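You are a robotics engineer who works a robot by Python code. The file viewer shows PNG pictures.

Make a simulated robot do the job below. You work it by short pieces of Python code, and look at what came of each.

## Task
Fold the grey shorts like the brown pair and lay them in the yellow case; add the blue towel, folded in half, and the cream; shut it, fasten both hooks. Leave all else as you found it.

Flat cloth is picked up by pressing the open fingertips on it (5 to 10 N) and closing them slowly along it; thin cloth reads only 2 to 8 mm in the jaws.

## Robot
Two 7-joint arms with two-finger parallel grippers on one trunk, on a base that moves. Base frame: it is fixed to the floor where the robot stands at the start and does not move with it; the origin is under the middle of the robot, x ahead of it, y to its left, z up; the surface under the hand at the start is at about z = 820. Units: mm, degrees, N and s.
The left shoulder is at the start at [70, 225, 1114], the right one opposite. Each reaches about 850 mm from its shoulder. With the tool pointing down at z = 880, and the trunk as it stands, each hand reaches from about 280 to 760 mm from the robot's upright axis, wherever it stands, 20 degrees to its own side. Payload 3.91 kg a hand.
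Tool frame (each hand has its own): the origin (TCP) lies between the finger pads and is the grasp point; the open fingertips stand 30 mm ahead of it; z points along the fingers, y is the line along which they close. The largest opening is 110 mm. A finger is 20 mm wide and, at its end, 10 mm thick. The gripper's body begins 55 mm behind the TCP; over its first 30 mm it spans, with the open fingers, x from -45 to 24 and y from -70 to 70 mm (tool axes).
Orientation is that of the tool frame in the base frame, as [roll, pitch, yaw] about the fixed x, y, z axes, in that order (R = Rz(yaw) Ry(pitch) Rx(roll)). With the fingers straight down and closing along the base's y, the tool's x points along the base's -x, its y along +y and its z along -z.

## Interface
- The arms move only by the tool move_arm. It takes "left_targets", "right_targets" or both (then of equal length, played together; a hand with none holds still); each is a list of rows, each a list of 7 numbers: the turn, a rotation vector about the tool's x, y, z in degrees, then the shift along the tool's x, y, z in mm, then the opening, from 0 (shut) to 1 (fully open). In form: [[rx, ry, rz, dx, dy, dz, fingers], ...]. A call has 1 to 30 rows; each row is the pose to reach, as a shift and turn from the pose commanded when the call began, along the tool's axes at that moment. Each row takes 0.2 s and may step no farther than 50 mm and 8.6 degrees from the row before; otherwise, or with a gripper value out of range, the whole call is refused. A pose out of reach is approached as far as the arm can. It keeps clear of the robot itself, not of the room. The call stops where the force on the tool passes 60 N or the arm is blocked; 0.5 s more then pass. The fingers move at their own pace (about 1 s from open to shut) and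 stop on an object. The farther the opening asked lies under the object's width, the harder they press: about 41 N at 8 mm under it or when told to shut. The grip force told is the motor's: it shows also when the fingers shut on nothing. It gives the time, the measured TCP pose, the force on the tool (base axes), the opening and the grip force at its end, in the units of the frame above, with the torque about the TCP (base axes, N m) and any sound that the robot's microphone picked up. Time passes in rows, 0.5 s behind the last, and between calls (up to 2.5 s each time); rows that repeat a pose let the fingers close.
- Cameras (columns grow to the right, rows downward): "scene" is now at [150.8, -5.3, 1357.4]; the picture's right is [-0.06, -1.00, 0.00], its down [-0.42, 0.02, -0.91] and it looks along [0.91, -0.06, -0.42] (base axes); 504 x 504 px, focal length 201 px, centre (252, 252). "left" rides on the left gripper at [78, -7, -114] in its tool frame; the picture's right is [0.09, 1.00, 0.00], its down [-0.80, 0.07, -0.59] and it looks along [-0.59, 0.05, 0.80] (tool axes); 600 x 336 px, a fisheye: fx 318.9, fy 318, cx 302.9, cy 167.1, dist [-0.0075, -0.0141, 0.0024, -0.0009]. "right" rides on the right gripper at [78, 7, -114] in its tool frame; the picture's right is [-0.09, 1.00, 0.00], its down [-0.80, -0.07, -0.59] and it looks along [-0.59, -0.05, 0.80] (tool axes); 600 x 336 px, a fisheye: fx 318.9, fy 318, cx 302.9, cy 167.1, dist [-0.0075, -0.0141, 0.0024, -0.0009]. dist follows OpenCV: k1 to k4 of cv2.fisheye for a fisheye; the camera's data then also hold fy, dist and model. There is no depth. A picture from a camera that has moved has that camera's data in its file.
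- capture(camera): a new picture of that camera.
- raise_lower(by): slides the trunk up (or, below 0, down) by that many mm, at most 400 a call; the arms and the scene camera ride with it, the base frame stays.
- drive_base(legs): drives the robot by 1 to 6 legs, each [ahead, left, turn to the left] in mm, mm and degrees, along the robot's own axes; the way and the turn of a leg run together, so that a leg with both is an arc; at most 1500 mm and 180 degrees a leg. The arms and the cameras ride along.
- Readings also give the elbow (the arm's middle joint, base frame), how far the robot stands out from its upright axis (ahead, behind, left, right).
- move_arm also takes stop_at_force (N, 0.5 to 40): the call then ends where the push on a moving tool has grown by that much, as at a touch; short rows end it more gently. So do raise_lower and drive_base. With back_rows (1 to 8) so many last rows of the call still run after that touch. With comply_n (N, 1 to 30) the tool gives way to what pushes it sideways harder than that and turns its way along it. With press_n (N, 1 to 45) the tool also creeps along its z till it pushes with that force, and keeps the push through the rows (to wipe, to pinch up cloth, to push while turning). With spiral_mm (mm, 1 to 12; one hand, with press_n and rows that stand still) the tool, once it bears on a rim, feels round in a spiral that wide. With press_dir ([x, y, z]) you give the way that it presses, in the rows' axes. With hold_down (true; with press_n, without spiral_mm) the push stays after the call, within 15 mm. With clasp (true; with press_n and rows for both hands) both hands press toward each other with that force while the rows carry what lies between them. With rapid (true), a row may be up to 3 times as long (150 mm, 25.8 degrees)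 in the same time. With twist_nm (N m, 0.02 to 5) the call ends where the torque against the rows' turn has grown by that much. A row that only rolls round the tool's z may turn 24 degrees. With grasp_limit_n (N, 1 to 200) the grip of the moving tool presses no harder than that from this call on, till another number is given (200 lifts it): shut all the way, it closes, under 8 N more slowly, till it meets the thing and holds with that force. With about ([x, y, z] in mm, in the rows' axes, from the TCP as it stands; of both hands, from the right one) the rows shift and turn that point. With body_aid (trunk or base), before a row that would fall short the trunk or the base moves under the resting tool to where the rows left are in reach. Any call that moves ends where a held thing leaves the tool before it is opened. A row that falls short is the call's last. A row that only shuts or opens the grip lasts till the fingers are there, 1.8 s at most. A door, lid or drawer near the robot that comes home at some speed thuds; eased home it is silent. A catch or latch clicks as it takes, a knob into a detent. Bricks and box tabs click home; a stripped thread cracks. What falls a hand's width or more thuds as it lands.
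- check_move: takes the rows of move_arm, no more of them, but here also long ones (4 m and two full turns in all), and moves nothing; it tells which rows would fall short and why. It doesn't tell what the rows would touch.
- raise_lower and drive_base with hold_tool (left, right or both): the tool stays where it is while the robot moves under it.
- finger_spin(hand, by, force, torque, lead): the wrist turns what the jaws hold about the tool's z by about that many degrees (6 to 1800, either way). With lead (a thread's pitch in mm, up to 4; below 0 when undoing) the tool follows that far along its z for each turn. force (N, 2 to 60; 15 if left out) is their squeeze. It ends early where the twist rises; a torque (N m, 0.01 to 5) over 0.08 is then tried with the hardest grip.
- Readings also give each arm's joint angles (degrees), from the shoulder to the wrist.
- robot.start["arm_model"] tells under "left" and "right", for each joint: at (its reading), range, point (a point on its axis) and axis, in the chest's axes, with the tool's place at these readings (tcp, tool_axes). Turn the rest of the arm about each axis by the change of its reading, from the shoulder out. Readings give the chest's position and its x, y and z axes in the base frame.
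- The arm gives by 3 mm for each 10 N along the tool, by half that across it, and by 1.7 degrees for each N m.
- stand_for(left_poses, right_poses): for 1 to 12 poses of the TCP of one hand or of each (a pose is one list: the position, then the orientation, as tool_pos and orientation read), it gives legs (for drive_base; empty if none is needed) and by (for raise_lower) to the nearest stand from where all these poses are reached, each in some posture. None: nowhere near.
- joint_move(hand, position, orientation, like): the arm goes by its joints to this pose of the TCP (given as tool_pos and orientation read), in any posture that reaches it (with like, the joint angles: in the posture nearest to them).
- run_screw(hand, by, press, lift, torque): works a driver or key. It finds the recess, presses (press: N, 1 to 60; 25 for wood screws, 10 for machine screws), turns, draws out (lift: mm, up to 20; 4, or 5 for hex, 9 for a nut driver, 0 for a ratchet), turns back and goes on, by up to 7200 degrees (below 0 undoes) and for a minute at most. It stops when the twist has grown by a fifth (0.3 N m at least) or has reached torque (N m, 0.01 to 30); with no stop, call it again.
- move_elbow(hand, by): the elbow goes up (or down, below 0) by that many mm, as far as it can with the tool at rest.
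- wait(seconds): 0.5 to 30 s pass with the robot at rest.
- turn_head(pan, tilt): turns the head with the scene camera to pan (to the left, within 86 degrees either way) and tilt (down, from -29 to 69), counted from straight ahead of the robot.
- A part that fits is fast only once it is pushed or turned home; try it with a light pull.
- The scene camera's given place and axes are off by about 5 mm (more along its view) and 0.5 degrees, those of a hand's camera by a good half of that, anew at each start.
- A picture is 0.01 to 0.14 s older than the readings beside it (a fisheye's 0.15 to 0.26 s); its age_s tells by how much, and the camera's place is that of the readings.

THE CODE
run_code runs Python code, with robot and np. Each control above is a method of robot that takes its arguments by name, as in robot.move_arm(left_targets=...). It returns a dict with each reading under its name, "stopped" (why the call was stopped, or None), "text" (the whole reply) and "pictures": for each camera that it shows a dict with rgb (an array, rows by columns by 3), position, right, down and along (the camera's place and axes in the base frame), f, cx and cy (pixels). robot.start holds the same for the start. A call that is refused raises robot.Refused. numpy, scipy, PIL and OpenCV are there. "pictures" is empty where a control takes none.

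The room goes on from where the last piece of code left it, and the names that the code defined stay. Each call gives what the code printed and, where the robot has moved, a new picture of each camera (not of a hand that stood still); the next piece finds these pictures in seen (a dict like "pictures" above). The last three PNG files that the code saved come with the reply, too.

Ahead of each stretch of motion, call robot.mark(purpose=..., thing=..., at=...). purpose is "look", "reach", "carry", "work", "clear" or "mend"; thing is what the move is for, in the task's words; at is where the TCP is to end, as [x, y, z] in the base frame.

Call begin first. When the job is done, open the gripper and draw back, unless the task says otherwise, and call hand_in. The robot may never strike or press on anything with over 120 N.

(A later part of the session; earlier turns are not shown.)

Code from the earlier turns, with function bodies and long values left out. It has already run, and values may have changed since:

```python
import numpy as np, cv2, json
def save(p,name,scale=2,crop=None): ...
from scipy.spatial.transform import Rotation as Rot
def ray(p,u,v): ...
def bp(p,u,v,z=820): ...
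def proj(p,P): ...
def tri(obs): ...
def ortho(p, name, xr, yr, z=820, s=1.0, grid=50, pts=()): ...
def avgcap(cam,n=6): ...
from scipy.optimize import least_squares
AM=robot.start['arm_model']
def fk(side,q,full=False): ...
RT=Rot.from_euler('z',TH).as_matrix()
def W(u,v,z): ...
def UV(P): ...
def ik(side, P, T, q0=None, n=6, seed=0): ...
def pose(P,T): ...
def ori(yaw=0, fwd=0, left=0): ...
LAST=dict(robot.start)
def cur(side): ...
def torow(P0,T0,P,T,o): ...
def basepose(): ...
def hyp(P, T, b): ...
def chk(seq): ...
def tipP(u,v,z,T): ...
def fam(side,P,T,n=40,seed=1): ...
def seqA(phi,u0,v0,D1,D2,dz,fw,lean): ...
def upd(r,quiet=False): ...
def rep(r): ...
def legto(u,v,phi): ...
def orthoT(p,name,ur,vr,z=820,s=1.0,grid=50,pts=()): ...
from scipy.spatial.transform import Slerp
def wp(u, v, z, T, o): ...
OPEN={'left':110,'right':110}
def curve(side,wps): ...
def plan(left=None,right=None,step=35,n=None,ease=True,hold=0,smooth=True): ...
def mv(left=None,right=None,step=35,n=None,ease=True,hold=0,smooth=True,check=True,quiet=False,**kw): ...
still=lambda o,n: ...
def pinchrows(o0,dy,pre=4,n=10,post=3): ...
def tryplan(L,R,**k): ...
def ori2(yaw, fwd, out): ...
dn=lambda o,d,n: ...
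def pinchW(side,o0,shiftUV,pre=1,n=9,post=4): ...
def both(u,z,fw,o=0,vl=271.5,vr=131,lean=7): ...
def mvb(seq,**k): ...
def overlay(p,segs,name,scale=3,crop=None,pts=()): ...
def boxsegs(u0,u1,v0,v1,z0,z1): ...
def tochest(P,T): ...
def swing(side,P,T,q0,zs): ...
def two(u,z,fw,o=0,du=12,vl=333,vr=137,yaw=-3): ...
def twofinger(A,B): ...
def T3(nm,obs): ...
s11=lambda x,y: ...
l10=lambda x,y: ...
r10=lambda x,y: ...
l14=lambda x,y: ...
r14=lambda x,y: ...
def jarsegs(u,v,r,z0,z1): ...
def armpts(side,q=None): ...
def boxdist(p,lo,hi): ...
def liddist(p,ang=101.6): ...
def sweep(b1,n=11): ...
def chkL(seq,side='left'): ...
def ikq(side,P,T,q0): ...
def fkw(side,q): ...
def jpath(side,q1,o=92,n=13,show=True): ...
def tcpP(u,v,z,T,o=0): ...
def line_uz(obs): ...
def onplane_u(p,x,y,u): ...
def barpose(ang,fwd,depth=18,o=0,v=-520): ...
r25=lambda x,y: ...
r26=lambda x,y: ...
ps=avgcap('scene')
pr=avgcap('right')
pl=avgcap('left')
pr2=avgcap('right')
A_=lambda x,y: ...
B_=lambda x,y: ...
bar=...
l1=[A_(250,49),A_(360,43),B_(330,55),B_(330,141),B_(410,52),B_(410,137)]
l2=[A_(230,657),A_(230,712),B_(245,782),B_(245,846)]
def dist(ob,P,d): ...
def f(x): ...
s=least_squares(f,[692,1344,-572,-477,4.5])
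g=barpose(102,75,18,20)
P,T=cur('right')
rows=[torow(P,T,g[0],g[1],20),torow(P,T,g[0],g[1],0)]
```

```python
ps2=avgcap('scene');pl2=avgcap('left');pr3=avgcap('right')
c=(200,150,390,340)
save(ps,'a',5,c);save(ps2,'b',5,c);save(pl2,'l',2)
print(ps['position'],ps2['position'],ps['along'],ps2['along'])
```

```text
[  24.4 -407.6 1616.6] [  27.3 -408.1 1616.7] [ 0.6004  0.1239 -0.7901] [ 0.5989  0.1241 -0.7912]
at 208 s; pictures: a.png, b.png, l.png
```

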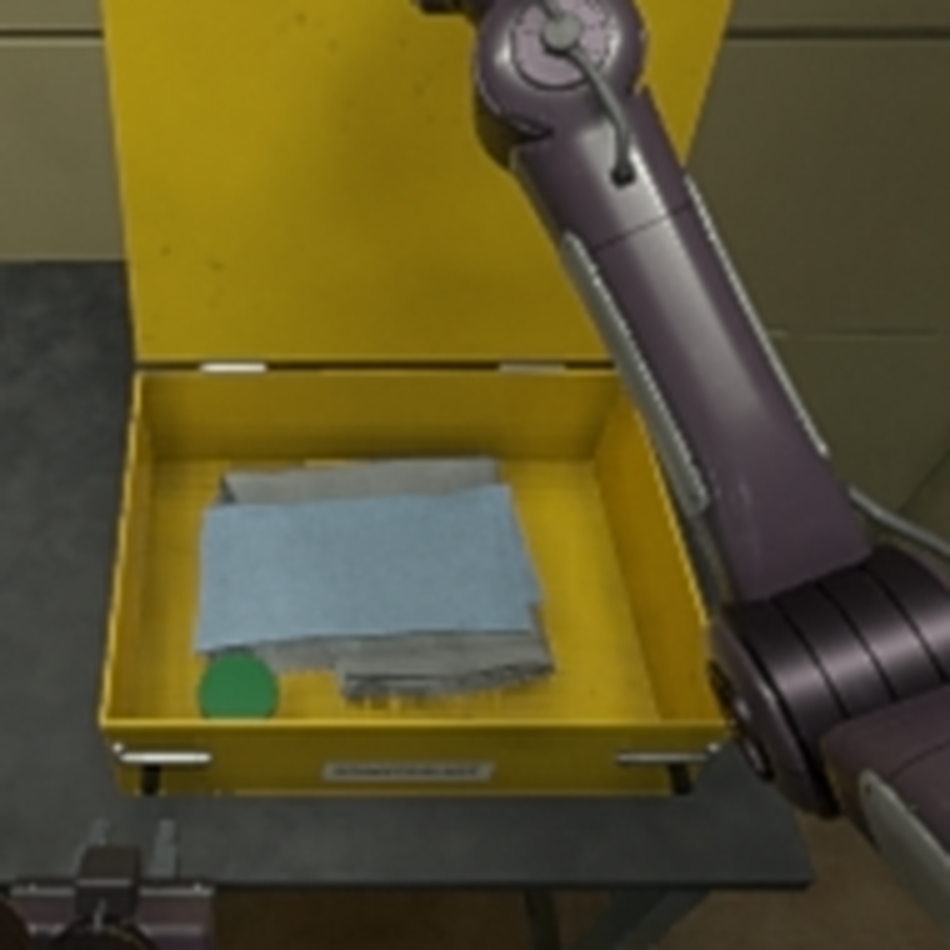

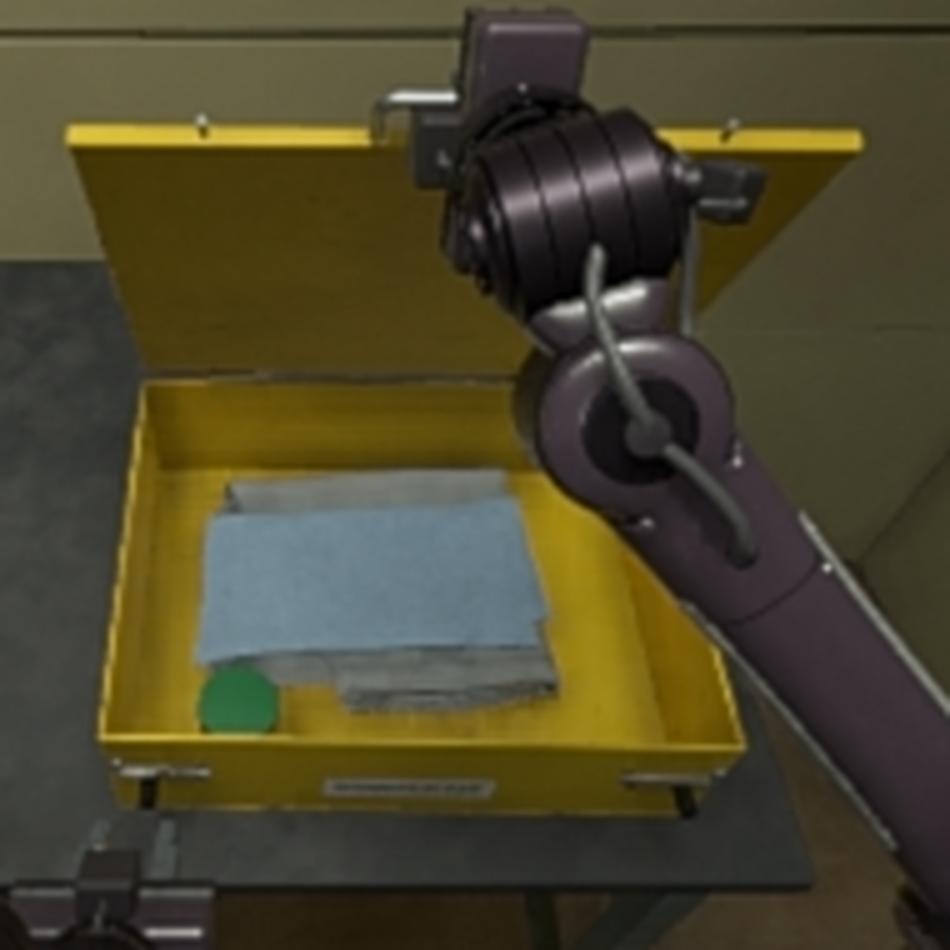

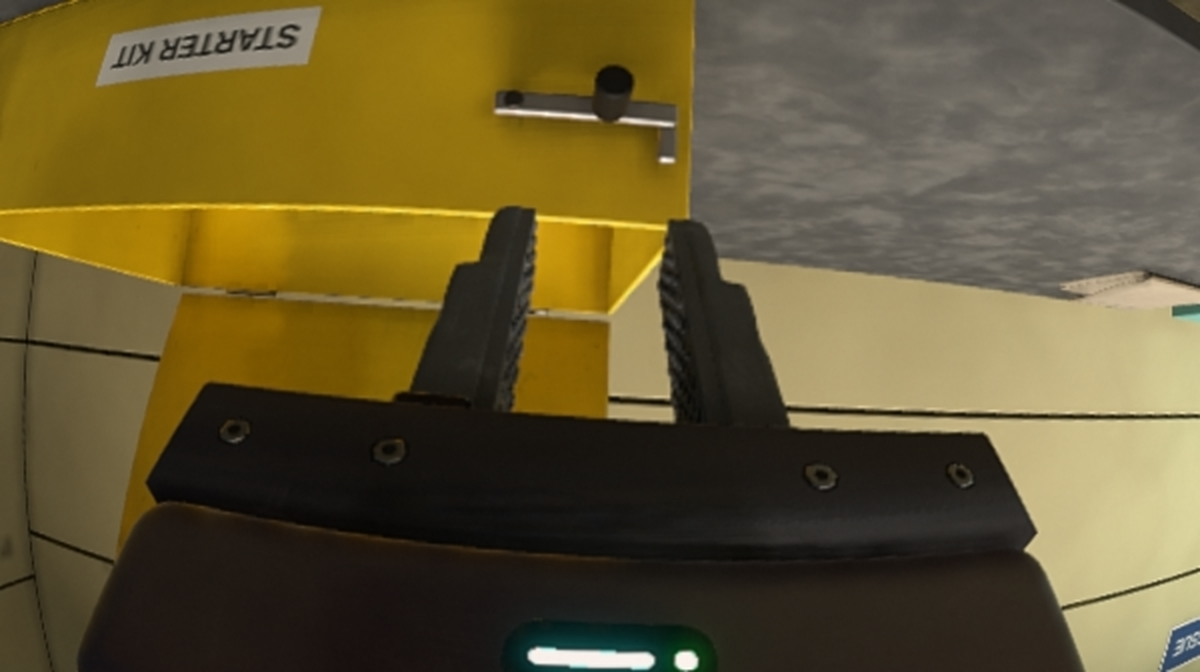

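```python
def onv(p,x,y,v):
    o,d=ray(p,x,y);o_=UV(o);d_=RT.T@d;t=(v-o_[1])/d_[1];return (o_+t*d_).round(1)
def onz(p,x,y,z):
    o,d=ray(p,x,y);t=(z-o[2])/d[2];return UV(o+t*d).round(1)
S=lambda x,y:(200+x/5-.5,150+y/5-.5)
for nm,p,pts in[('before',ps,[(102,722),(700,725),(137,373),(610,371)]),('after',ps2,[(100,738),(744,748),(142,383),(505,384)])]:
    print(nm,[onz(p,*S(*q),951).tolist() for q in pts])
print('bottom before',onz(ps,*S(118,795),820),onz(ps,*S(690,795),820),'after',onz(ps2,*S(117,809),820),onz(ps2,*S(695,814),820))
print('leg foot',onv(pr2,377,23.5,-572.6),onv(pr,355.5,3.5,-572.6))
print('leg foot now',onv(pr3,348,17,-576.5),'corner',onv(pr3,297,28,-576.5))
save(pr3,'a',4,(440,0,600,220))
```

```text
before [[266.8, -288.0, 951.0], [264.9, -719.2, 951.0], [624.3, -285.4, 951.0], [627.5, -730.8, 951.0]]
after [[255.7, -288.5, 951.0], [248.4, -746.0, 951.0], [611.6, -292.0, 951.0], [610.5, -629.6, 951.0]]
bottom before [ 265.2 -284.8  820. ] [ 265.7 -756.3  820. ] after [ 254.4 -285.6  820. ] [ 250.7 -756.4  820. ]
leg foot [ 685.1 -572.6 1311.3] [ 673.6 -572.6 1315.7]
leg foot now [ 460.9 -576.5 1287.7] corner [ 451.5 -576.5 1315.3]
at 208 s; pictures: a.png
```

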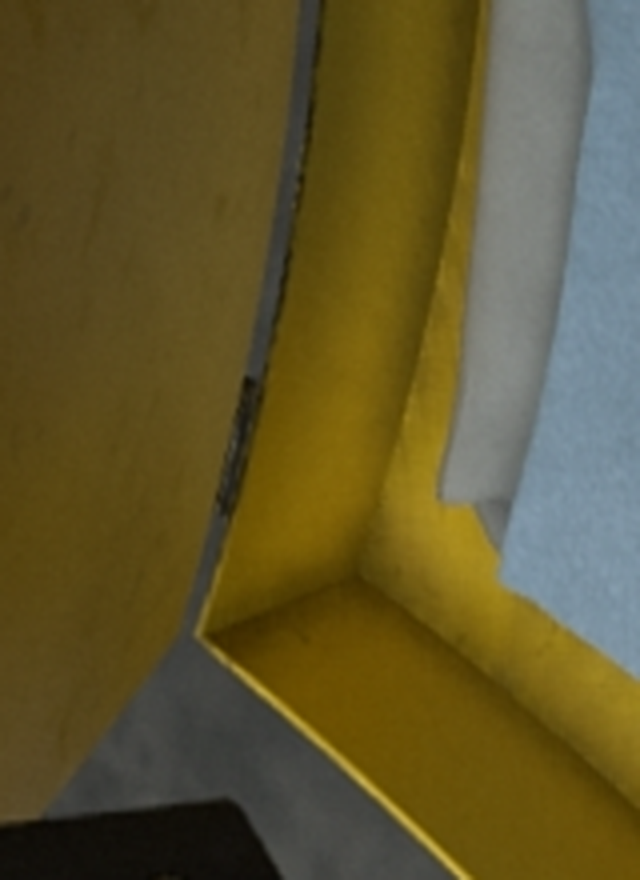

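```python
print(AM['left']['range'],AM['right']['range']);print(LAST['right_torque'],LAST['right_wrist_force'],LAST['trunk travel left (down, up)'])
print((RT.T@cur('right')[1]).round(3)); print((RT.T@ori2(90,71,0)).round(3))
ql=np.array(LAST['left_joint angles'])
for dz in(0,150,250):
  for fwd in(20,35,50,65):
    for lf in (0,-20):
      q=ql.copy();out=[]
      for (v,z) in[(-326,901),(-364,939)]:
        P,T,o=wp(232,v,z+dz,ori(0,fwd,lf),20);q,e=ikq('left',P,T,q);out.append((q.round().astype(int).tolist(),round(e,1)))
      print(dz,fwd,lf,out)
```

```text
[[-66.0, 170.0], [-23.0, 147.0], [-147.0, 147.0], [2.0, 144.0], [-84.0, 84.0], [-115.0, 115.0], [-172.0, 172.0]] [[-66.0, 170.0], [-23.0, 147.0], [-147.0, 147.0], [2.0, 144.0], [-84.0, 84.0], [-115.0, 115.0], [-172.0, 172.0]]
[0.43, 0.33, 0.14] [2.9, -1.8, -11.7] [-911.0, 29.0]
[[ 0.002 -0.322  0.947]
 [-1.     0.008  0.004]
 [-0.009 -0.947 -0.322]]
[[-0.    -0.326  0.946]
 [-1.     0.    -0.   ]
 [-0.    -0.946 -0.326]]
0 20 0 [([76, 23, -122, 101, -49, -38, 162], np.float64(0.0)), ([76, 20, -113, 102, -61, -39, 169], np.float64(0.0))]
0 20 -20 [([83, 34, -138, 106, -11, -27, 149], np.float64(0.0)), ([86, 31, -133, 110, -20, -30, 157], np.float64(0.0))]
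0 35 0 [([63, 32, -116, 106, -27, -64, 137], np.float64(0.0)), ([54, 30, -99, 107, -44, -70, 140], np.float64(0.0))]
0 35 -20 [([77, 32, -144, 108, 11, -46, 136], np.float64(0.0)), ([78, 32, -135, 113, -1, -51, 142], np.float64(0.0))]
0 50 0 [([71, 19, -143, 104, 5, -76, 134], np.float64(0.0)), ([68, 22, -131, 108, 0, -80, 127], np.float64(0.0))]
0 50 -20 [([62, 29, -144, 102, 51, -55, 105], np.float64(0.0)), ([64, 27, -140, 108, 49, -62, 102], np.float64(0.0))]
0 65 0 [([67, 6, -144, 96, -26, -92, 169], np.float64(18.4)), ([70, 6, -140, 100, -27, -94, 167], np.float64(0.0))]
0 65 -20 [([70, 7, -144, 99, -9, -88, 169], np.float64(68.4)), ([74, 5, -144, 104, -8, -90, 169], np.float64(40.9))]
150 20 0 [([75, 34, -92, 117, -81, -35, 169], np.float64(13.1)), ([81, 30, -91, 115, -81, -28, 169], np.float64(36.7))]
150 20 -20 [([107, 43, -133, 127, -32, -22, 164], np.float64(0.0)), ([92, 43, -107, 127, -53, -24, 169], np.float64(0.0))]
150 35 0 [([11, 37, -54, 129, 1, -85, 61], np.float64(0.0)), ([17, 29, -56, 129, 0, -95, 62], np.float64(0.0))]
150 35 -20 [([97, 46, -132, 132, -22, -47, 154], np.float64(0.0)), ([86, 43, -108, 132, -49, -49, 169], np.float64(0.0))]
150 50 0 [([70, 42, -118, 129, 1, -84, 110], np.float64(0.0)), ([58, 39, -103, 130, 5, -91, 95], np.float64(0.0))]
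150 50 -20 [([83, 41, -144, 131, 43, -65, 101], np.float64(0.0)), ([73, 44, -125, 134, 31, -72, 99], np.float64(0.0))]
150 65 0 [([88, 18, -144, 125, -3, -96, 143], np.float64(0.0)), ([83, 22, -132, 127, -1, -99, 130], np.float64(0.0))]
150 65 -20 [([91, 17, -144, 127, -11, -93, 169], np.float64(26.8)), ([94, 16, -141, 130, -11, -93, 168], np.float64(0.0))]
250 20 0 [([96, 39, -94, 123, -81, -14, 169], np.float64(40.2)), ([103, 32, -94, 117, -81, -5, 169], np.float64(58.2))]
250 20 -20 [([92, 54, -93, 132, -65, -16, 169], np.float64(0.0)), ([75, 45, -67, 128, -81, -17, 169], np.float64(18.3))]
250 35 0 [([40, 38, -77, 136, 53, -106, 28], np.float64(0.0)), ([21, 19, -49, 135, 4, -112, 48], np.float64(0.2))]
250 35 -20 [([66, 53, -72, 139, -73, -43, 169], np.float64(0.1)), ([61, 45, -61, 137, -81, -41, 169], np.float64(26.7))]
250 50 0 [([60, 47, -101, 141, 29, -93, 69], np.float64(0.0)), ([59, 37, -94, 139, 31, -103, 63], np.float64(0.0))]
250 50 -20 [([62, 49, -80, 141, -68, -69, 169], np.float64(10.3)), ([7, 13, -24, 141, -81, -87, 122], np.float64(2.7))]
250 65 0 [([93, 33, -133, 140, 4, -97, 121], np.float64(0.0)), ([84, 32, -119, 139, 11, -103, 103], np.float64(0.0))]
250 65 -20 [([102, 31, -137, 141, -21, -89, 169], np.float64(3.5)), ([58, 39, -84, 141, -57, -95, 160], np.float64(0.0))]
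at 208 s; pictures: none, as the robot has not moved
```

```python
def setcmd(side,F0=(0,0,0),tq=True):
    P,T=cur(side);F=np.array(LAST[side+'_wrist_force'])-RT@np.array(F0,float);z=T[:,2];Fa=F@z
    d=0.3*Fa*z+0.15*(F-Fa*z)
    LAST[side+'_tool_pos']=(P-d).tolist()
    if tq: LAST[side+'_orientation']=Rot.from_matrix(Rot.from_rotvec(-np.radians(1.7)*np.array(LAST[side+'_torque'])).as_matrix()@T).as_euler('xyz',degrees=True).tolist()
def barp(ang,fwd,hu,R=398,hz=952,v=-523.5,depth=18,o=0):
    a=np.radians(ang);T=ori2(90,fwd,0);B=W(hu-R*np.cos(a),v,hz+R*np.sin(a))
    return (B+(depth-30)*T[:,2],T,o)
P,T=cur('right');Bn=UV(P+12*T[:,2]);print(Bn,np.hypot(Bn[0]-606,Bn[2]-952),np.degrees(np.arctan2(Bn[2]-952,606-Bn[0])))
setcmd('right',(0,-1.3,0));print(UV(cur('right')[0]))
seq=[barp(60,69,606),barp(52,66,606),barp(44,63,606),barp(36,60,607),barp(29,57,608),barp(22,54,610)]
robot.mark(purpose='work',thing='lid of the yellow case',at=seq[-1][0].round().tolist())
r=mv(right=seq,step=24)
print(UV(LAST['right_torque']))
ps3=avgcap('scene');save(ps3,'a',5,(200,170,390,360));save(avgcap('right'),'r',2)
```

```text
[ 447.62079493 -523.86990363 1318.83295891] 399.5627514403994 66.64784956514143
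[ 435.02133689 -523.77061629 1324.75045444]
t=211.1 stopped=None
 left tcpUV=[ 146.8 -325.7  994.5] tip=[ 169.8 -325.7  975.3] z=[ 0.77 -0.   -0.64] F=[-0.3  0.2  0.2] open=31.1 gf=0.1 q=[77, 21, -144, 123, 7, -90, 131]
 right tcpUV=[ 227.3 -521.4 1110.8] tip=[ 251.5 -520.9 1093. ] z=[ 0.81  0.02 -0.59] F=[-4.7  5.3 -1.6] open=9.6 gf=21.3 q=[80, 43, -137, 134, 59, -79, -26]
 base uv=[-193.4 -406.3] phi=0.0 chest z=1414.6
right joints allow a turn about the tool's z of: [220.0, -270.0]
[0.18111953 0.1363661  0.12      ]
at 211 s; pictures: scene, right, a.png, r.png
```

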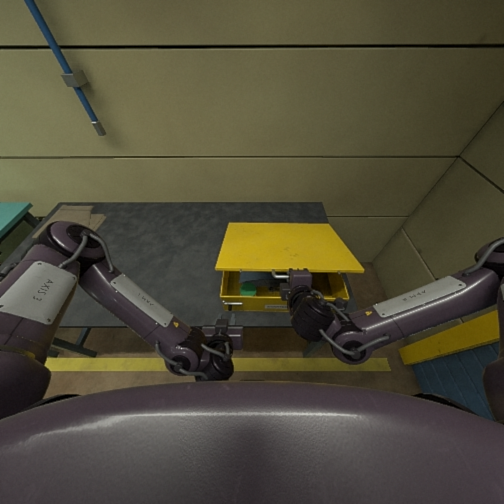

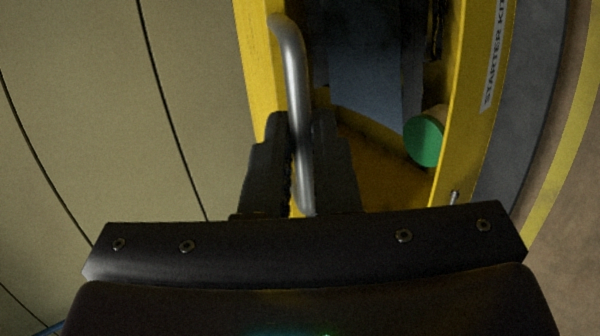

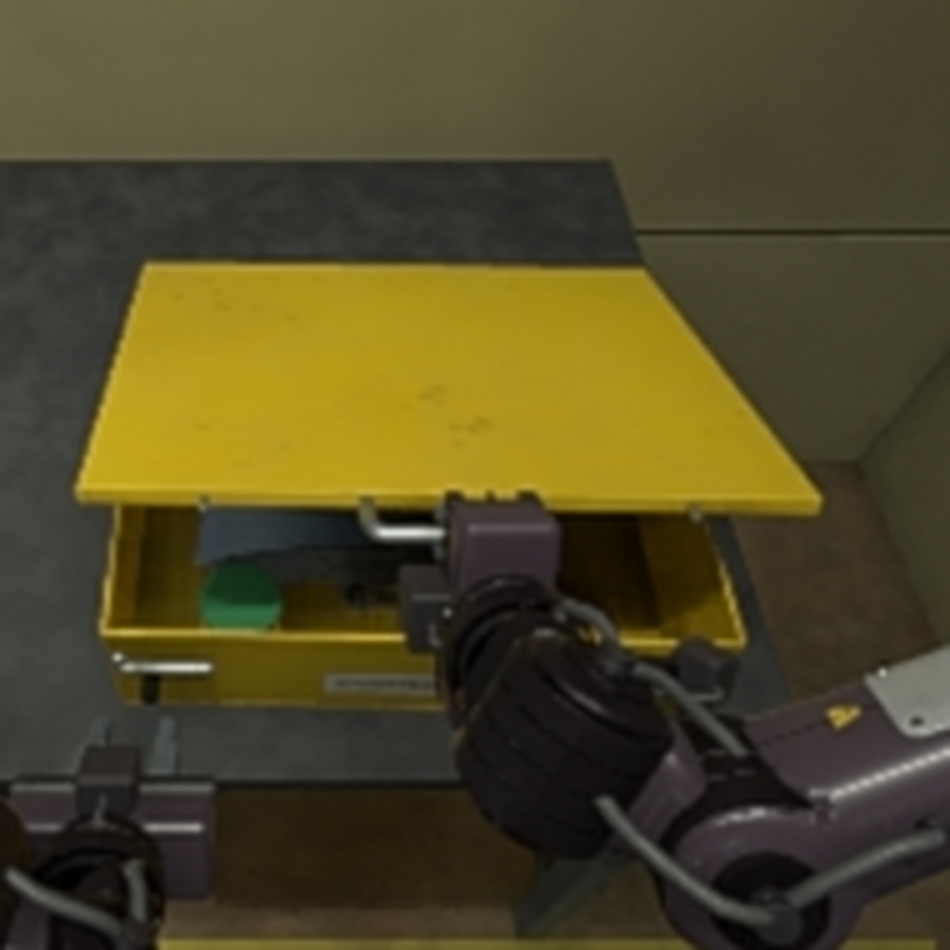

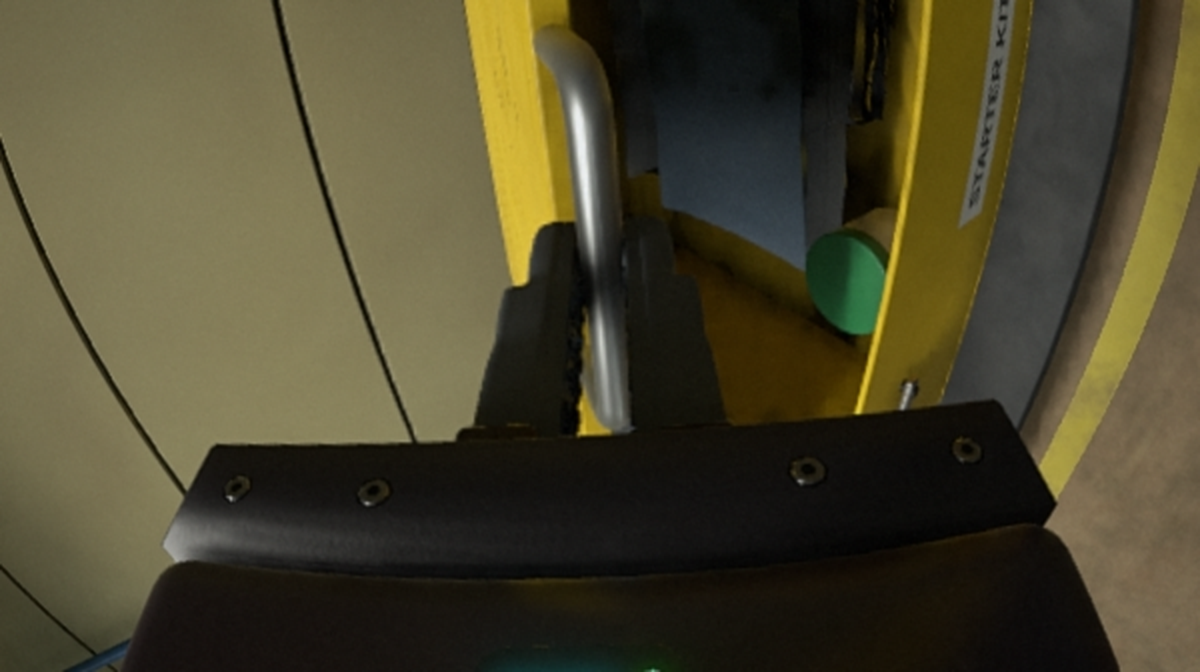

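```python
setcmd('right',(0,0,0))
seq=[barp(17,52,611,v=-522),barp(12,51,612.5,v=-522),barp(7,49.5,614,v=-522),barp(2.6,48,615,v=-522)]
robot.mark(purpose='work',thing='lid of the yellow case',at=barp(0.8,48,615,v=-522)[0].round().tolist())
r=mv(right=seq,step=20)
print(UV(LAST['right_torque']))
P,T=cur('right')
d=T.T@np.array([0,0,-1.])
rows=[[0,0,0,*(d*k),0] for k in (3,6,9,12,15,18)]
r=upd(robot.move_arm(right_targets=rows,stop_at_force=6))
ps4=avgcap('scene');save(ps4,'a',5,(200,170,390,360));save(avgcap('right'),'r',2);pl3=avgcap('left');save(pl3,'l',2)
```

```text
t=213.2 stopped=None
 left tcpUV=[ 147.2 -326.4  994.6] tip=[ 170.2 -326.4  975.4] z=[ 0.77 -0.   -0.64] F=[-0.  -0.2  0.9] open=31.1 gf=0.1 q=[77, 21, -144, 123, 7, -90, 131]
 right tcpUV=[ 203.6 -523.2  977.3] tip=[ 225.7 -523.2  957. ] z=[ 0.74  0.   -0.68] F=[-6.9  0.7 -4.2] open=9.6 gf=21.3 q=[60, 40, -131, 116, 50, -70, -17]
 base uv=[-193.4 -406.3] phi=0.0 chest z=1414.6
right joints allow a turn about the tool's z of: [280.0, -280.0]
[ 0.08414021 -0.03768852  0.18      ]
t=214.8 stopped=stopped in row 5 (right hand): the force on the tool changed by as much as was asked; the commanded pose now lies on the row's line, as far along as the tool got
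 left tcpUV=[ 147.7 -326.3  994.5] tip=[ 170.7 -326.3  975.3] z=[ 0.77 -0.   -0.64] F=[0.  0.  1.1] open=31.1 gf=0.1 q=[77, 21, -144, 123, 7, -90, 132]
 right tcpUV=[ 203.5 -523.3  969.6] tip=[ 225.6 -523.3  949.3] z=[ 0.73  0.   -0.68] F=[ 0.8  1.4 -4.3] open=9.6 gf=21.6 q=[58, 40, -131, 115, 50, -69, -17]
 base uv=[-193.3 -406.3] phi=0.0 chest z=1415.5
right joints allow a turn about the tool's z of: [270.0, -270.0]
stopped in row 5 (right hand): the force on the tool changed by as much as was asked; the commanded pose now lies on the row's line, as far along as the tool got
at 215 s; pictures: scene, right, a.png, r.png, l.png
```

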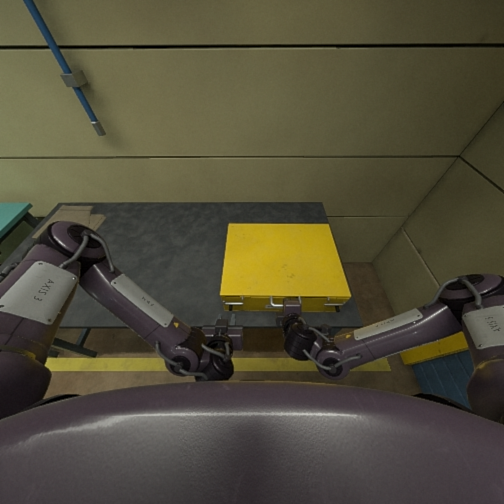

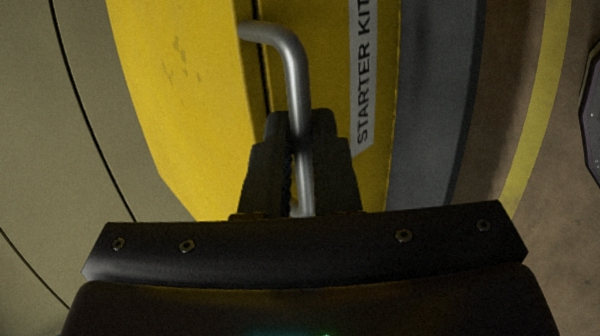

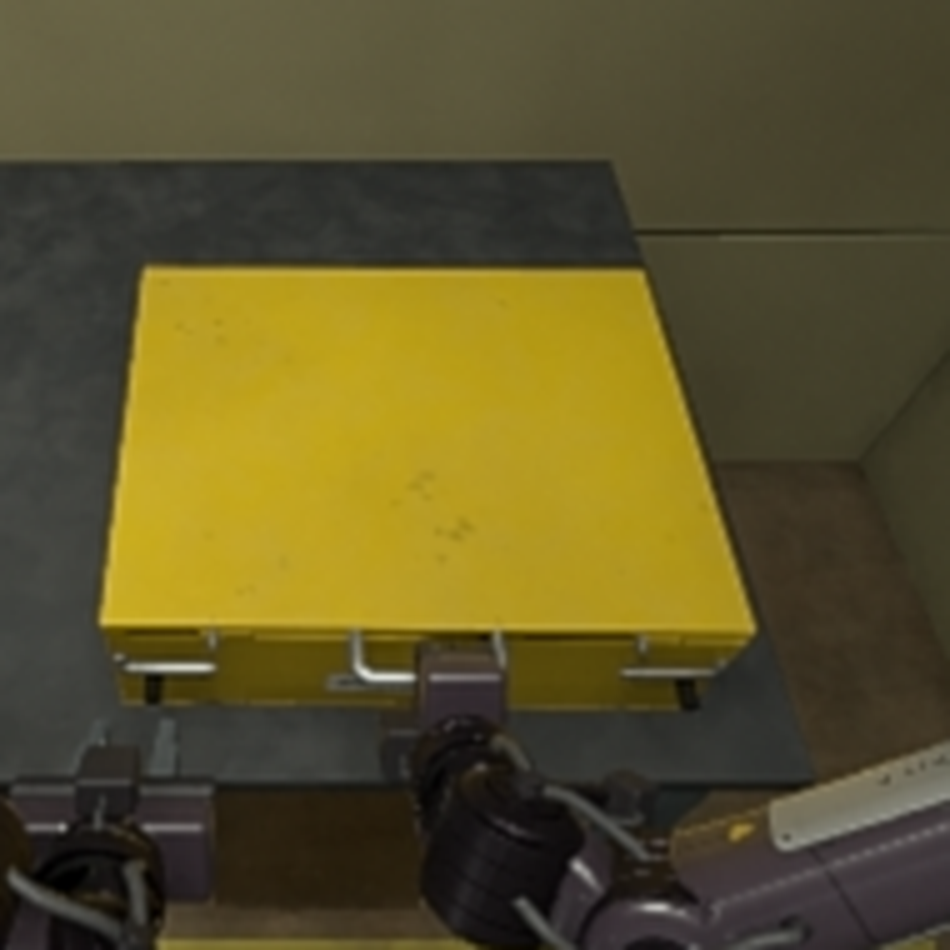

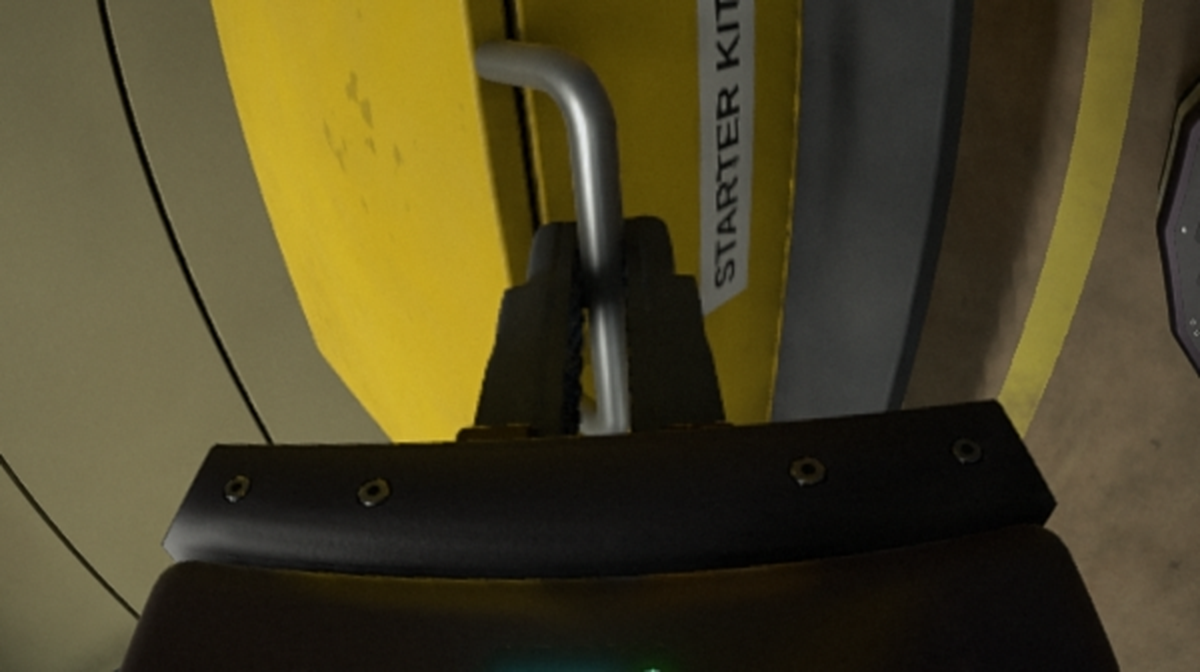

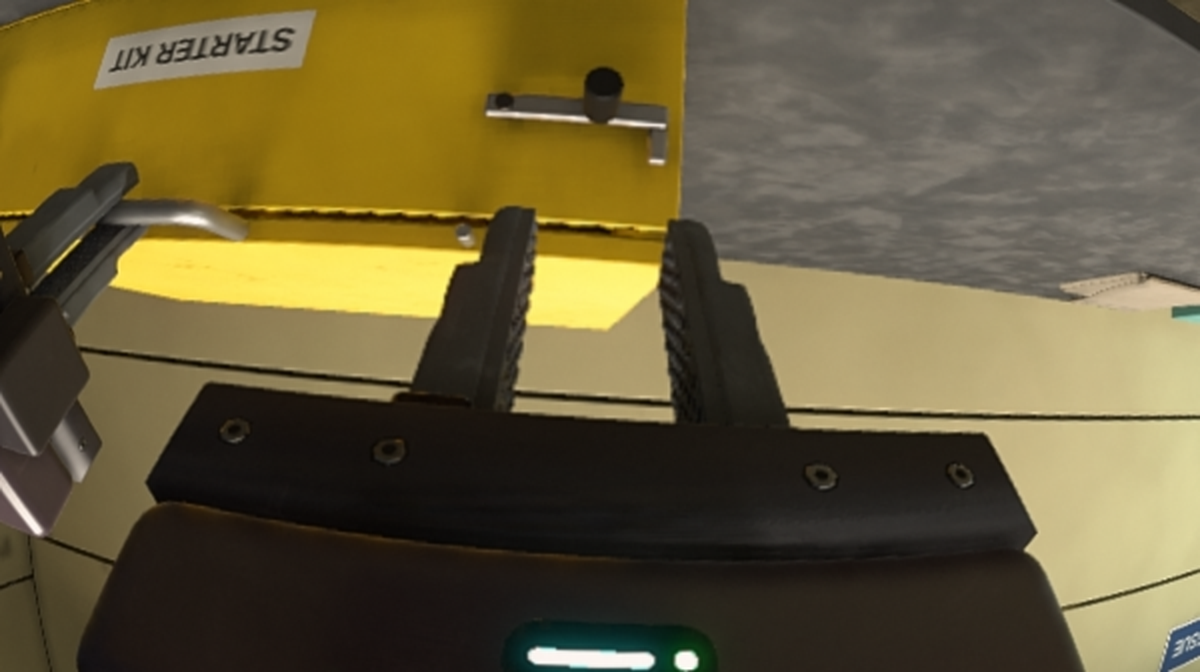

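```python
save(pl,'a',7,(220,25,350,135));save(pl3,'b',7,(220,25,350,135))
for nm,p,pts in[('before',ps,[(102,722),(137,373)]),]:
    print(nm,[onz(p,*S(*q),951).tolist() for q in pts])
S2=lambda x,y:(200+x/5-.5,170+y/5-.5)
print('bottom now',onz(ps4,*S2(121,703),820),onz(ps4,*S2(695,707),820))
print('lid top',[onz(ps4,*S2(*q),966).tolist() for q in[(102,624),(756,631),(145,267),(643,269)]])
```

```text
before [[266.8, -288.0, 951.0], [624.3, -285.4, 951.0]]
bottom now [ 258.2 -287.8  820. ] [ 255.5 -757.9  820. ]
lid top [[257.7, -290.7, 966.0], [253.0, -750.4, 966.0], [617.1, -294.7, 966.0], [615.1, -754.7, 966.0]]
at 215 s; pictures: a.png, b.png
```

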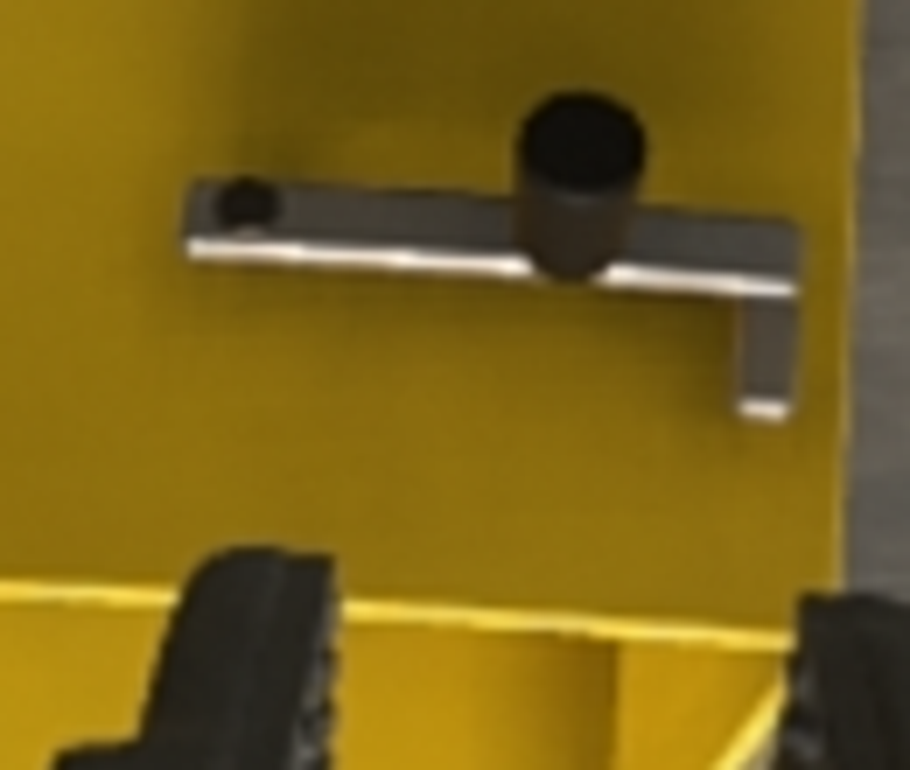

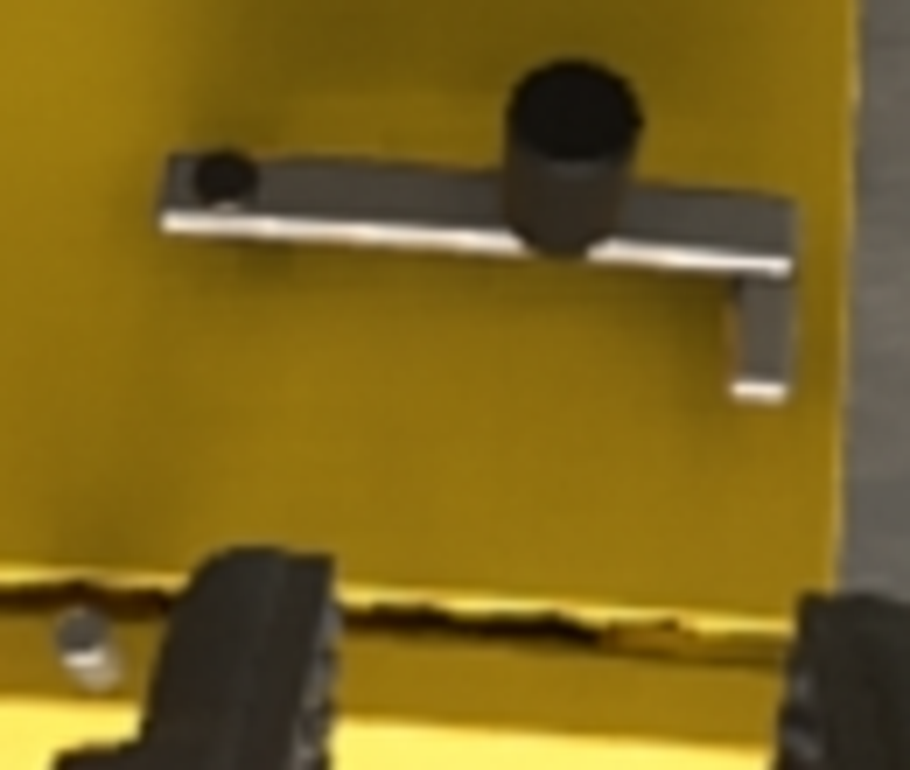

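```python
C=lambda x,y:(220+x/7-.5,25+y/7-.5)
print('before: pivot',onplane_u(pl,*C(247,205),247),'knob face',onplane_u(pl,*C(582,143),224),'knob base',onplane_u(pl,*C(570,240),248),'end',onplane_u(pl,*C(800,255),248))
for du in(-7,-9):
    print(du,'pivot',onplane_u(pl3,*C(225,180),247+du),'knob face',onplane_u(pl3,*C(572,111),224+du),'knob base',onplane_u(pl3,*C(561,212),248+du),'end',onplane_u(pl3,*C(795,232),248+du),
      'nose inner',onplane_u(pl3,*C(733,382),248+du),'nose outer',onplane_u(pl3,*C(788,382),248+du),'arm top',onplane_u(pl3,*C(700,252),248+du),'arm bot',onplane_u(pl3,*C(700,190),248+du))
    print('  pin tip',onplane_u(pl3,*C(82,632),243+du),'pin base',onplane_u(pl3,*C(98,668),258+du),'rim',onplane_u(pl3,*C(400,597),258+du),'lid bottom',onplane_u(pl3,*C(400,632),258+du),'lid top',onplane_u(pl3,*C(400,718),258+du))
print(onplane_u(pl3,*C(507,111),216),onplane_u(pl3,*C(640,120),216))
```

```text
before: pivot [ 247.  -365.2  906.6] knob face [ 224.  -328.4  906.8] knob base [ 248.  -328.4  907.9] end [ 248.  -302.2  907.1]
-7 pivot [ 240.  -367.   906.3] knob face [ 217.  -329.7  906.2] knob base [ 241.  -329.7  907.2] end [ 241.  -303.7  906.9] nose inner [ 241.  -309.7  925.6] nose outer [ 241.  -303.7  925. ] arm top [ 241.  -314.1  910.6] arm bot [ 241.  -314.5  902.9]
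  pin tip [ 236.  -375.8  959.8] pin base [ 251.  -376.5  960.6] rim [ 251.  -343.9  950.4] lid bottom [ 251.  -343.5  954.4] lid top [ 251.  -342.7  964. ]
-9 pivot [ 238.  -366.7  907.2] knob face [ 215.  -329.8  907.2] knob base [ 239.  -329.7  908. ] end [ 239.  -304.   907.8] nose inner [ 239.  -309.9  926.4] nose outer [ 239.  -303.9  925.7] arm top [ 239.  -314.3  911.4] arm bot [ 239.  -314.7  903.8]
  pin tip [ 234.  -375.5  960.2] pin base [ 249.  -376.1  961. ] rim [ 249.  -343.8  950.9] lid bottom [ 249.  -343.4  954.8] lid top [ 249.  -342.7  964.3]
[ 216.  -336.2  907.3] [ 216.  -322.9  907. ]
at 215 s; pictures: none, as the robot has not moved
```

```python
def knobL(ang,fwd=42,lf=-8,o=30,back=0,piv=(-366.9,906.6),uf=240,R=37.2,h=7.5):
    a=np.radians(ang);T=ori(0,fwd,lf)
    K=W(uf-11.4,piv[0]+R*np.cos(a),piv[1]+R*np.sin(a))
    dn=RT@Rot.from_euler('x',lf,degrees=True).as_matrix()@np.array([0,0,-1.])
    tip=K+h*dn-back*T[:,2]
    return (tip-30*T[:,2],T,o)
for fwd,lf in[(42,-8),(42,0),(38,-8),(45,-12)]:
    q=np.array(LAST['left_joint angles']);P0,T0=cur('left');print(fwd,lf)
    P1,T1,_=knobL(0,fwd,lf,back=32)
    for t in(.25,.5,.75,1):
        T=Slerp([0,1],Rot.from_matrix([T0,T1]))(t).as_matrix();q,e=ikq('left',P0*(1-t)+P1*t,T,q);print('  ',t,q.round(),round(e,1))
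    for a in(0,45,92):
        P,T,_=knobL(a,fwd,lf);q,e=ikq('left',P,T,q);print('  a',a,q.round(),round(e,1),UV(P+30*T[:,2]).round(1))
    print(tryplan([knobL(0,fwd,lf,back=32),knobL(0,fwd,lf),knobL(30,fwd,lf),knobL(60,fwd,lf),knobL(92,fwd,lf)],None,step=15))
```

```text
42 -8
   0.25 [  76.   23. -143.  121.    7.  -84.  131.] 0.0
   0.5 [  76.   25. -142.  119.    7.  -78.  132.] 0.0
   0.75 [  75.   27. -141.  116.    7.  -73.  132.] 0.0
   1 [  74.   28. -140.  114.    6.  -68.  132.] 0.0
  a 0 [  71.   27. -138.  107.    4.  -64.  133.] 0.0 [ 228.6 -330.7  899.2]
  a 45 [  71.   29. -132.  111.   -1.  -66.  133.] 0.0 [ 228.6 -341.6  925.5]
  a 92 [  67.   29. -124.  110.   -7.  -68.  132.] 0.0 [ 228.6 -369.2  936.4]
(13, 'every row is in reach')
42 0
   0.25 [  74.   25. -140.  120.    6.  -85.  128.] 0.0
   0.5 [  71.   27. -136.  118.    4.  -81.  126.] 0.0
   0.75 [  67.   30. -131.  115.    1.  -78.  123.] 0.0
   1 [  64.   32. -126.  112.   -2.  -74.  122.] 0.0
  a 0 [  62.   30. -126.  105.   -2.  -70.  122.] 0.0 [ 228.6 -329.7  899.1]
  a 45 [  61.   32. -119.  109.   -6.  -73.  120.] 0.0 [ 228.6 -340.6  925.4]
  a 92 [  56.   30. -112.  109.  -10.  -76.  118.] 0.0 [ 228.6 -368.2  936.3]
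(13, 'every row is in reach')
38 -8
   0.25 [  76.   25. -141.  121.    6.  -83.  130.] 0.0
   0.5 [  74.   29. -138.  119.    5.  -76.  129.] 0.0
   0.75 [  72.   33. -134.  117.    1.  -70.  129.] 0.0
   1 [  70.   35. -130.  114.   -3.  -63.  130.] 0.0
  a 0 [  68.   32. -129.  107.   -3.  -60.  130.] 0.0 [ 228.6 -330.7  899.2]
  a 45 [  67.   34. -123.  111.  -10.  -62.  132.] 0.0 [ 228.6 -341.6  925.5]
  a 92 [  62.   32. -115.  111.  -17.  -65.  133.] 0.0 [ 228.6 -369.2  936.4]
(14, 'every row is in reach')
45 -12
   0.25 [  78.   21. -144.  121.    2.  -84.  139.] 0.0
   0.5 [  81.   17. -144.  118.  -17.  -79.  163.] 0.0
   0.75 [  81.   15. -144.  115.  -21.  -74.  169.] 10.1
   1 [  69.   30. -144.  112.   35.  -65.  111.] 0.0
  a 0 [  65.   30. -139.  105.   28.  -61.  114.] 0.0 [ 228.6 -331.3  899.3]
  a 45 [  67.   31. -135.  110.   25.  -64.  113.] 0.0 [ 228.6 -342.2  925.6]
  a 92 [  64.   30. -130.  110.   20.  -67.  113.] 0.0 [ 228.6 -369.8  936.4]
(13, 'left hand would fall short: row 5, 6, 7, 8, 9 (row 5: joint 3, 7 at its end (1 is at the shoulder); short by 12.0 mm and 3.0 degrees; another posture of the arm reaches the last pose; with body_aid the robot looks for a place from which the rows are in reach)')
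at 215 s; pictures: scene
```

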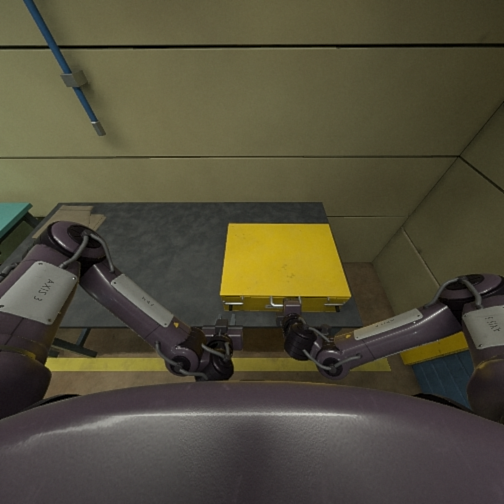

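```python
FW,LF=39,-6
pre=knobL(0,FW,LF,o=30,back=30)
a=plan([pre],None,n=8)
P,T=cur('right');d=T.T@np.array([0,0,-1.])
a['right_targets']=[[0,0,0,*(d*3.5*min(1,(i+1)/5)),0] for i in range(8)]
print(robot.check_move(**a)['text'])
robot.mark(purpose='reach',thing='left hook',at=knobL(0,FW,LF)[0].round().tolist())
r=upd(robot.move_arm(**a));OPEN['left']=30
pl4=avgcap('left');overlay(pl4,[((216,-329.7,906.6),(240,-329.7,906.6)),((240,-366.9,906.6),(240,-304,906.6))],'l',2);save(avgcap('right'),'r',2)
```

```text
every row is in reach
t=216.7 stopped=None
 left tcpUV=[ 190.6 -325.8  945.2] tip=[ 209.6 -328.2  922.1] z=[ 0.63 -0.08 -0.77] F=[ 0.   0.5 -0.1] open=31.1 gf=0.2 q=[67, 35, -129, 114, 0, -67, 124]
 right tcpUV=[ 203.4 -523.3  966.7] tip=[ 225.5 -523.3  946.4] z=[ 0.74  0.   -0.68] F=[-0.3 -0.5  0.3] open=9.6 gf=21.0 q=[58, 40, -131, 114, 50, -69, -16]
 base uv=[-193.4 -406.4] phi=0.0 chest z=1415.6
left joints allow a turn about the tool's z of: [360.0, -180.0]
right joints allow a turn about the tool's z of: [270.0, -270.0]
at 217 s; pictures: scene, left, l.png, r.png
```

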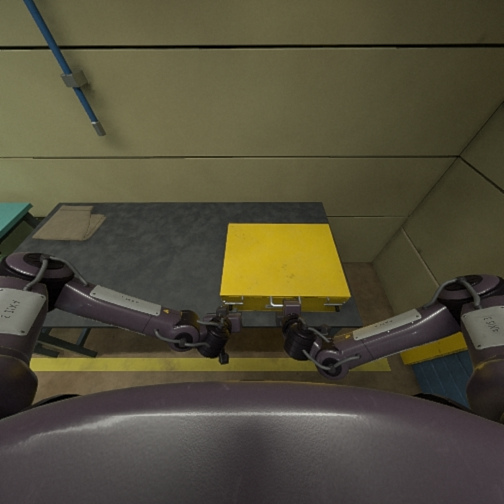

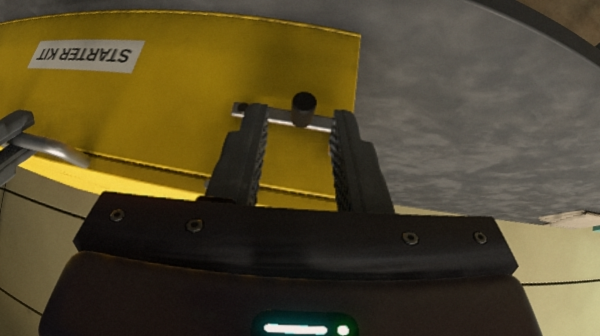

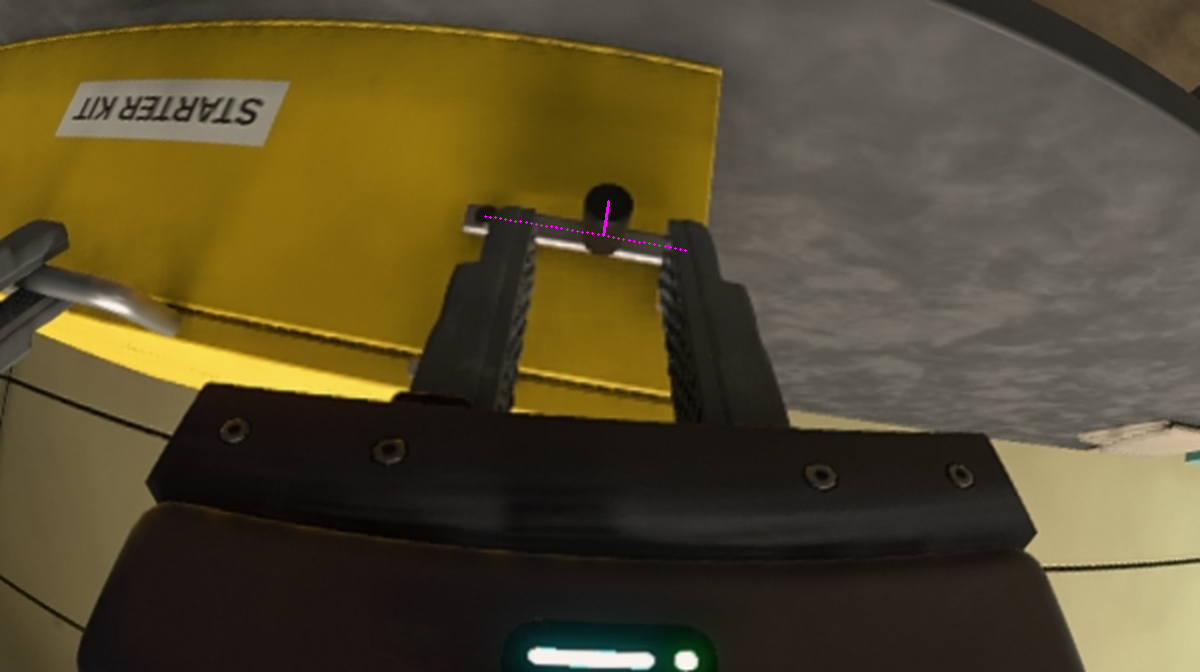

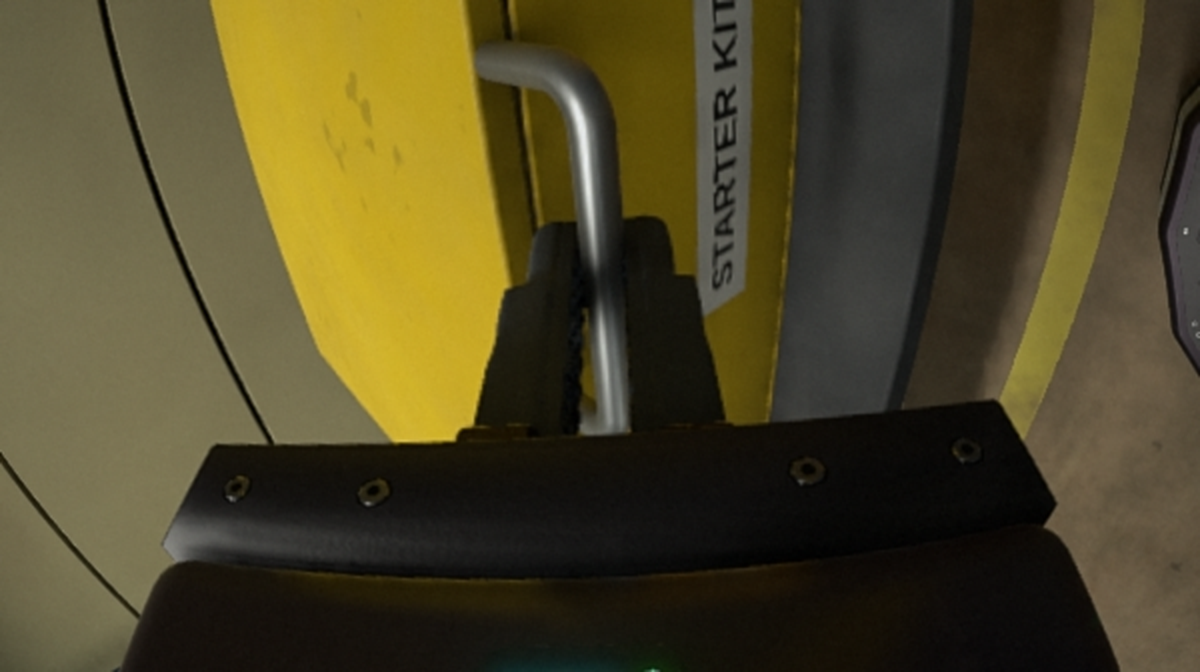

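```python
g=knobL(0,FW,LF,o=26)
a=plan([g],None,n=4)
a['left_targets'].append(a['left_targets'][-1][:6]+[0])
P,T=cur('right');d=T.T@np.array([0,0,-1.])
a['right_targets']=[[0,0,0,*(d*1.5*min(1,(i+1)/4)),0] for i in range(5)]
print(robot.check_move(**a)['text'])
r=upd(robot.move_arm(**a,grasp_limit_n=15));OPEN['left']=0
print(UV(LAST['left_torque']))
pl5=avgcap('left');overlay(pl5,[((216,-329.7,906.6),(240,-329.7,906.6)),((240,-366.9,906.6),(240,-304,906.6))],'l',2)
```

```text
every row is in reach
t=219.7 stopped=None
 left tcpUV=[ 209.3 -325.7  922.2] tip=[ 228.1 -328.1  898.9] z=[ 0.63 -0.08 -0.78] F=[0.6 2.9 0.5] open=13.7 gf=11.8 q=[64, 33, -126, 108, -1, -63, 125]
 right tcpUV=[ 203.4 -523.3  966.7] tip=[ 225.6 -523.3  946.5] z=[ 0.74 -0.   -0.67] F=[-0.8 -2.7  4.1] open=9.6 gf=21.7 q=[58, 40, -131, 114, 50, -69, -16]
 base uv=[-193.4 -406.3] phi=0.0 chest z=1415.9
left joints allow a turn about the tool's z of: [350.0, -180.0]
right joints allow a turn about the tool's z of: [270.0, -270.0]
[0.51242248 0.1091934  0.08      ]
at 220 s; pictures: scene, left, l.png
```

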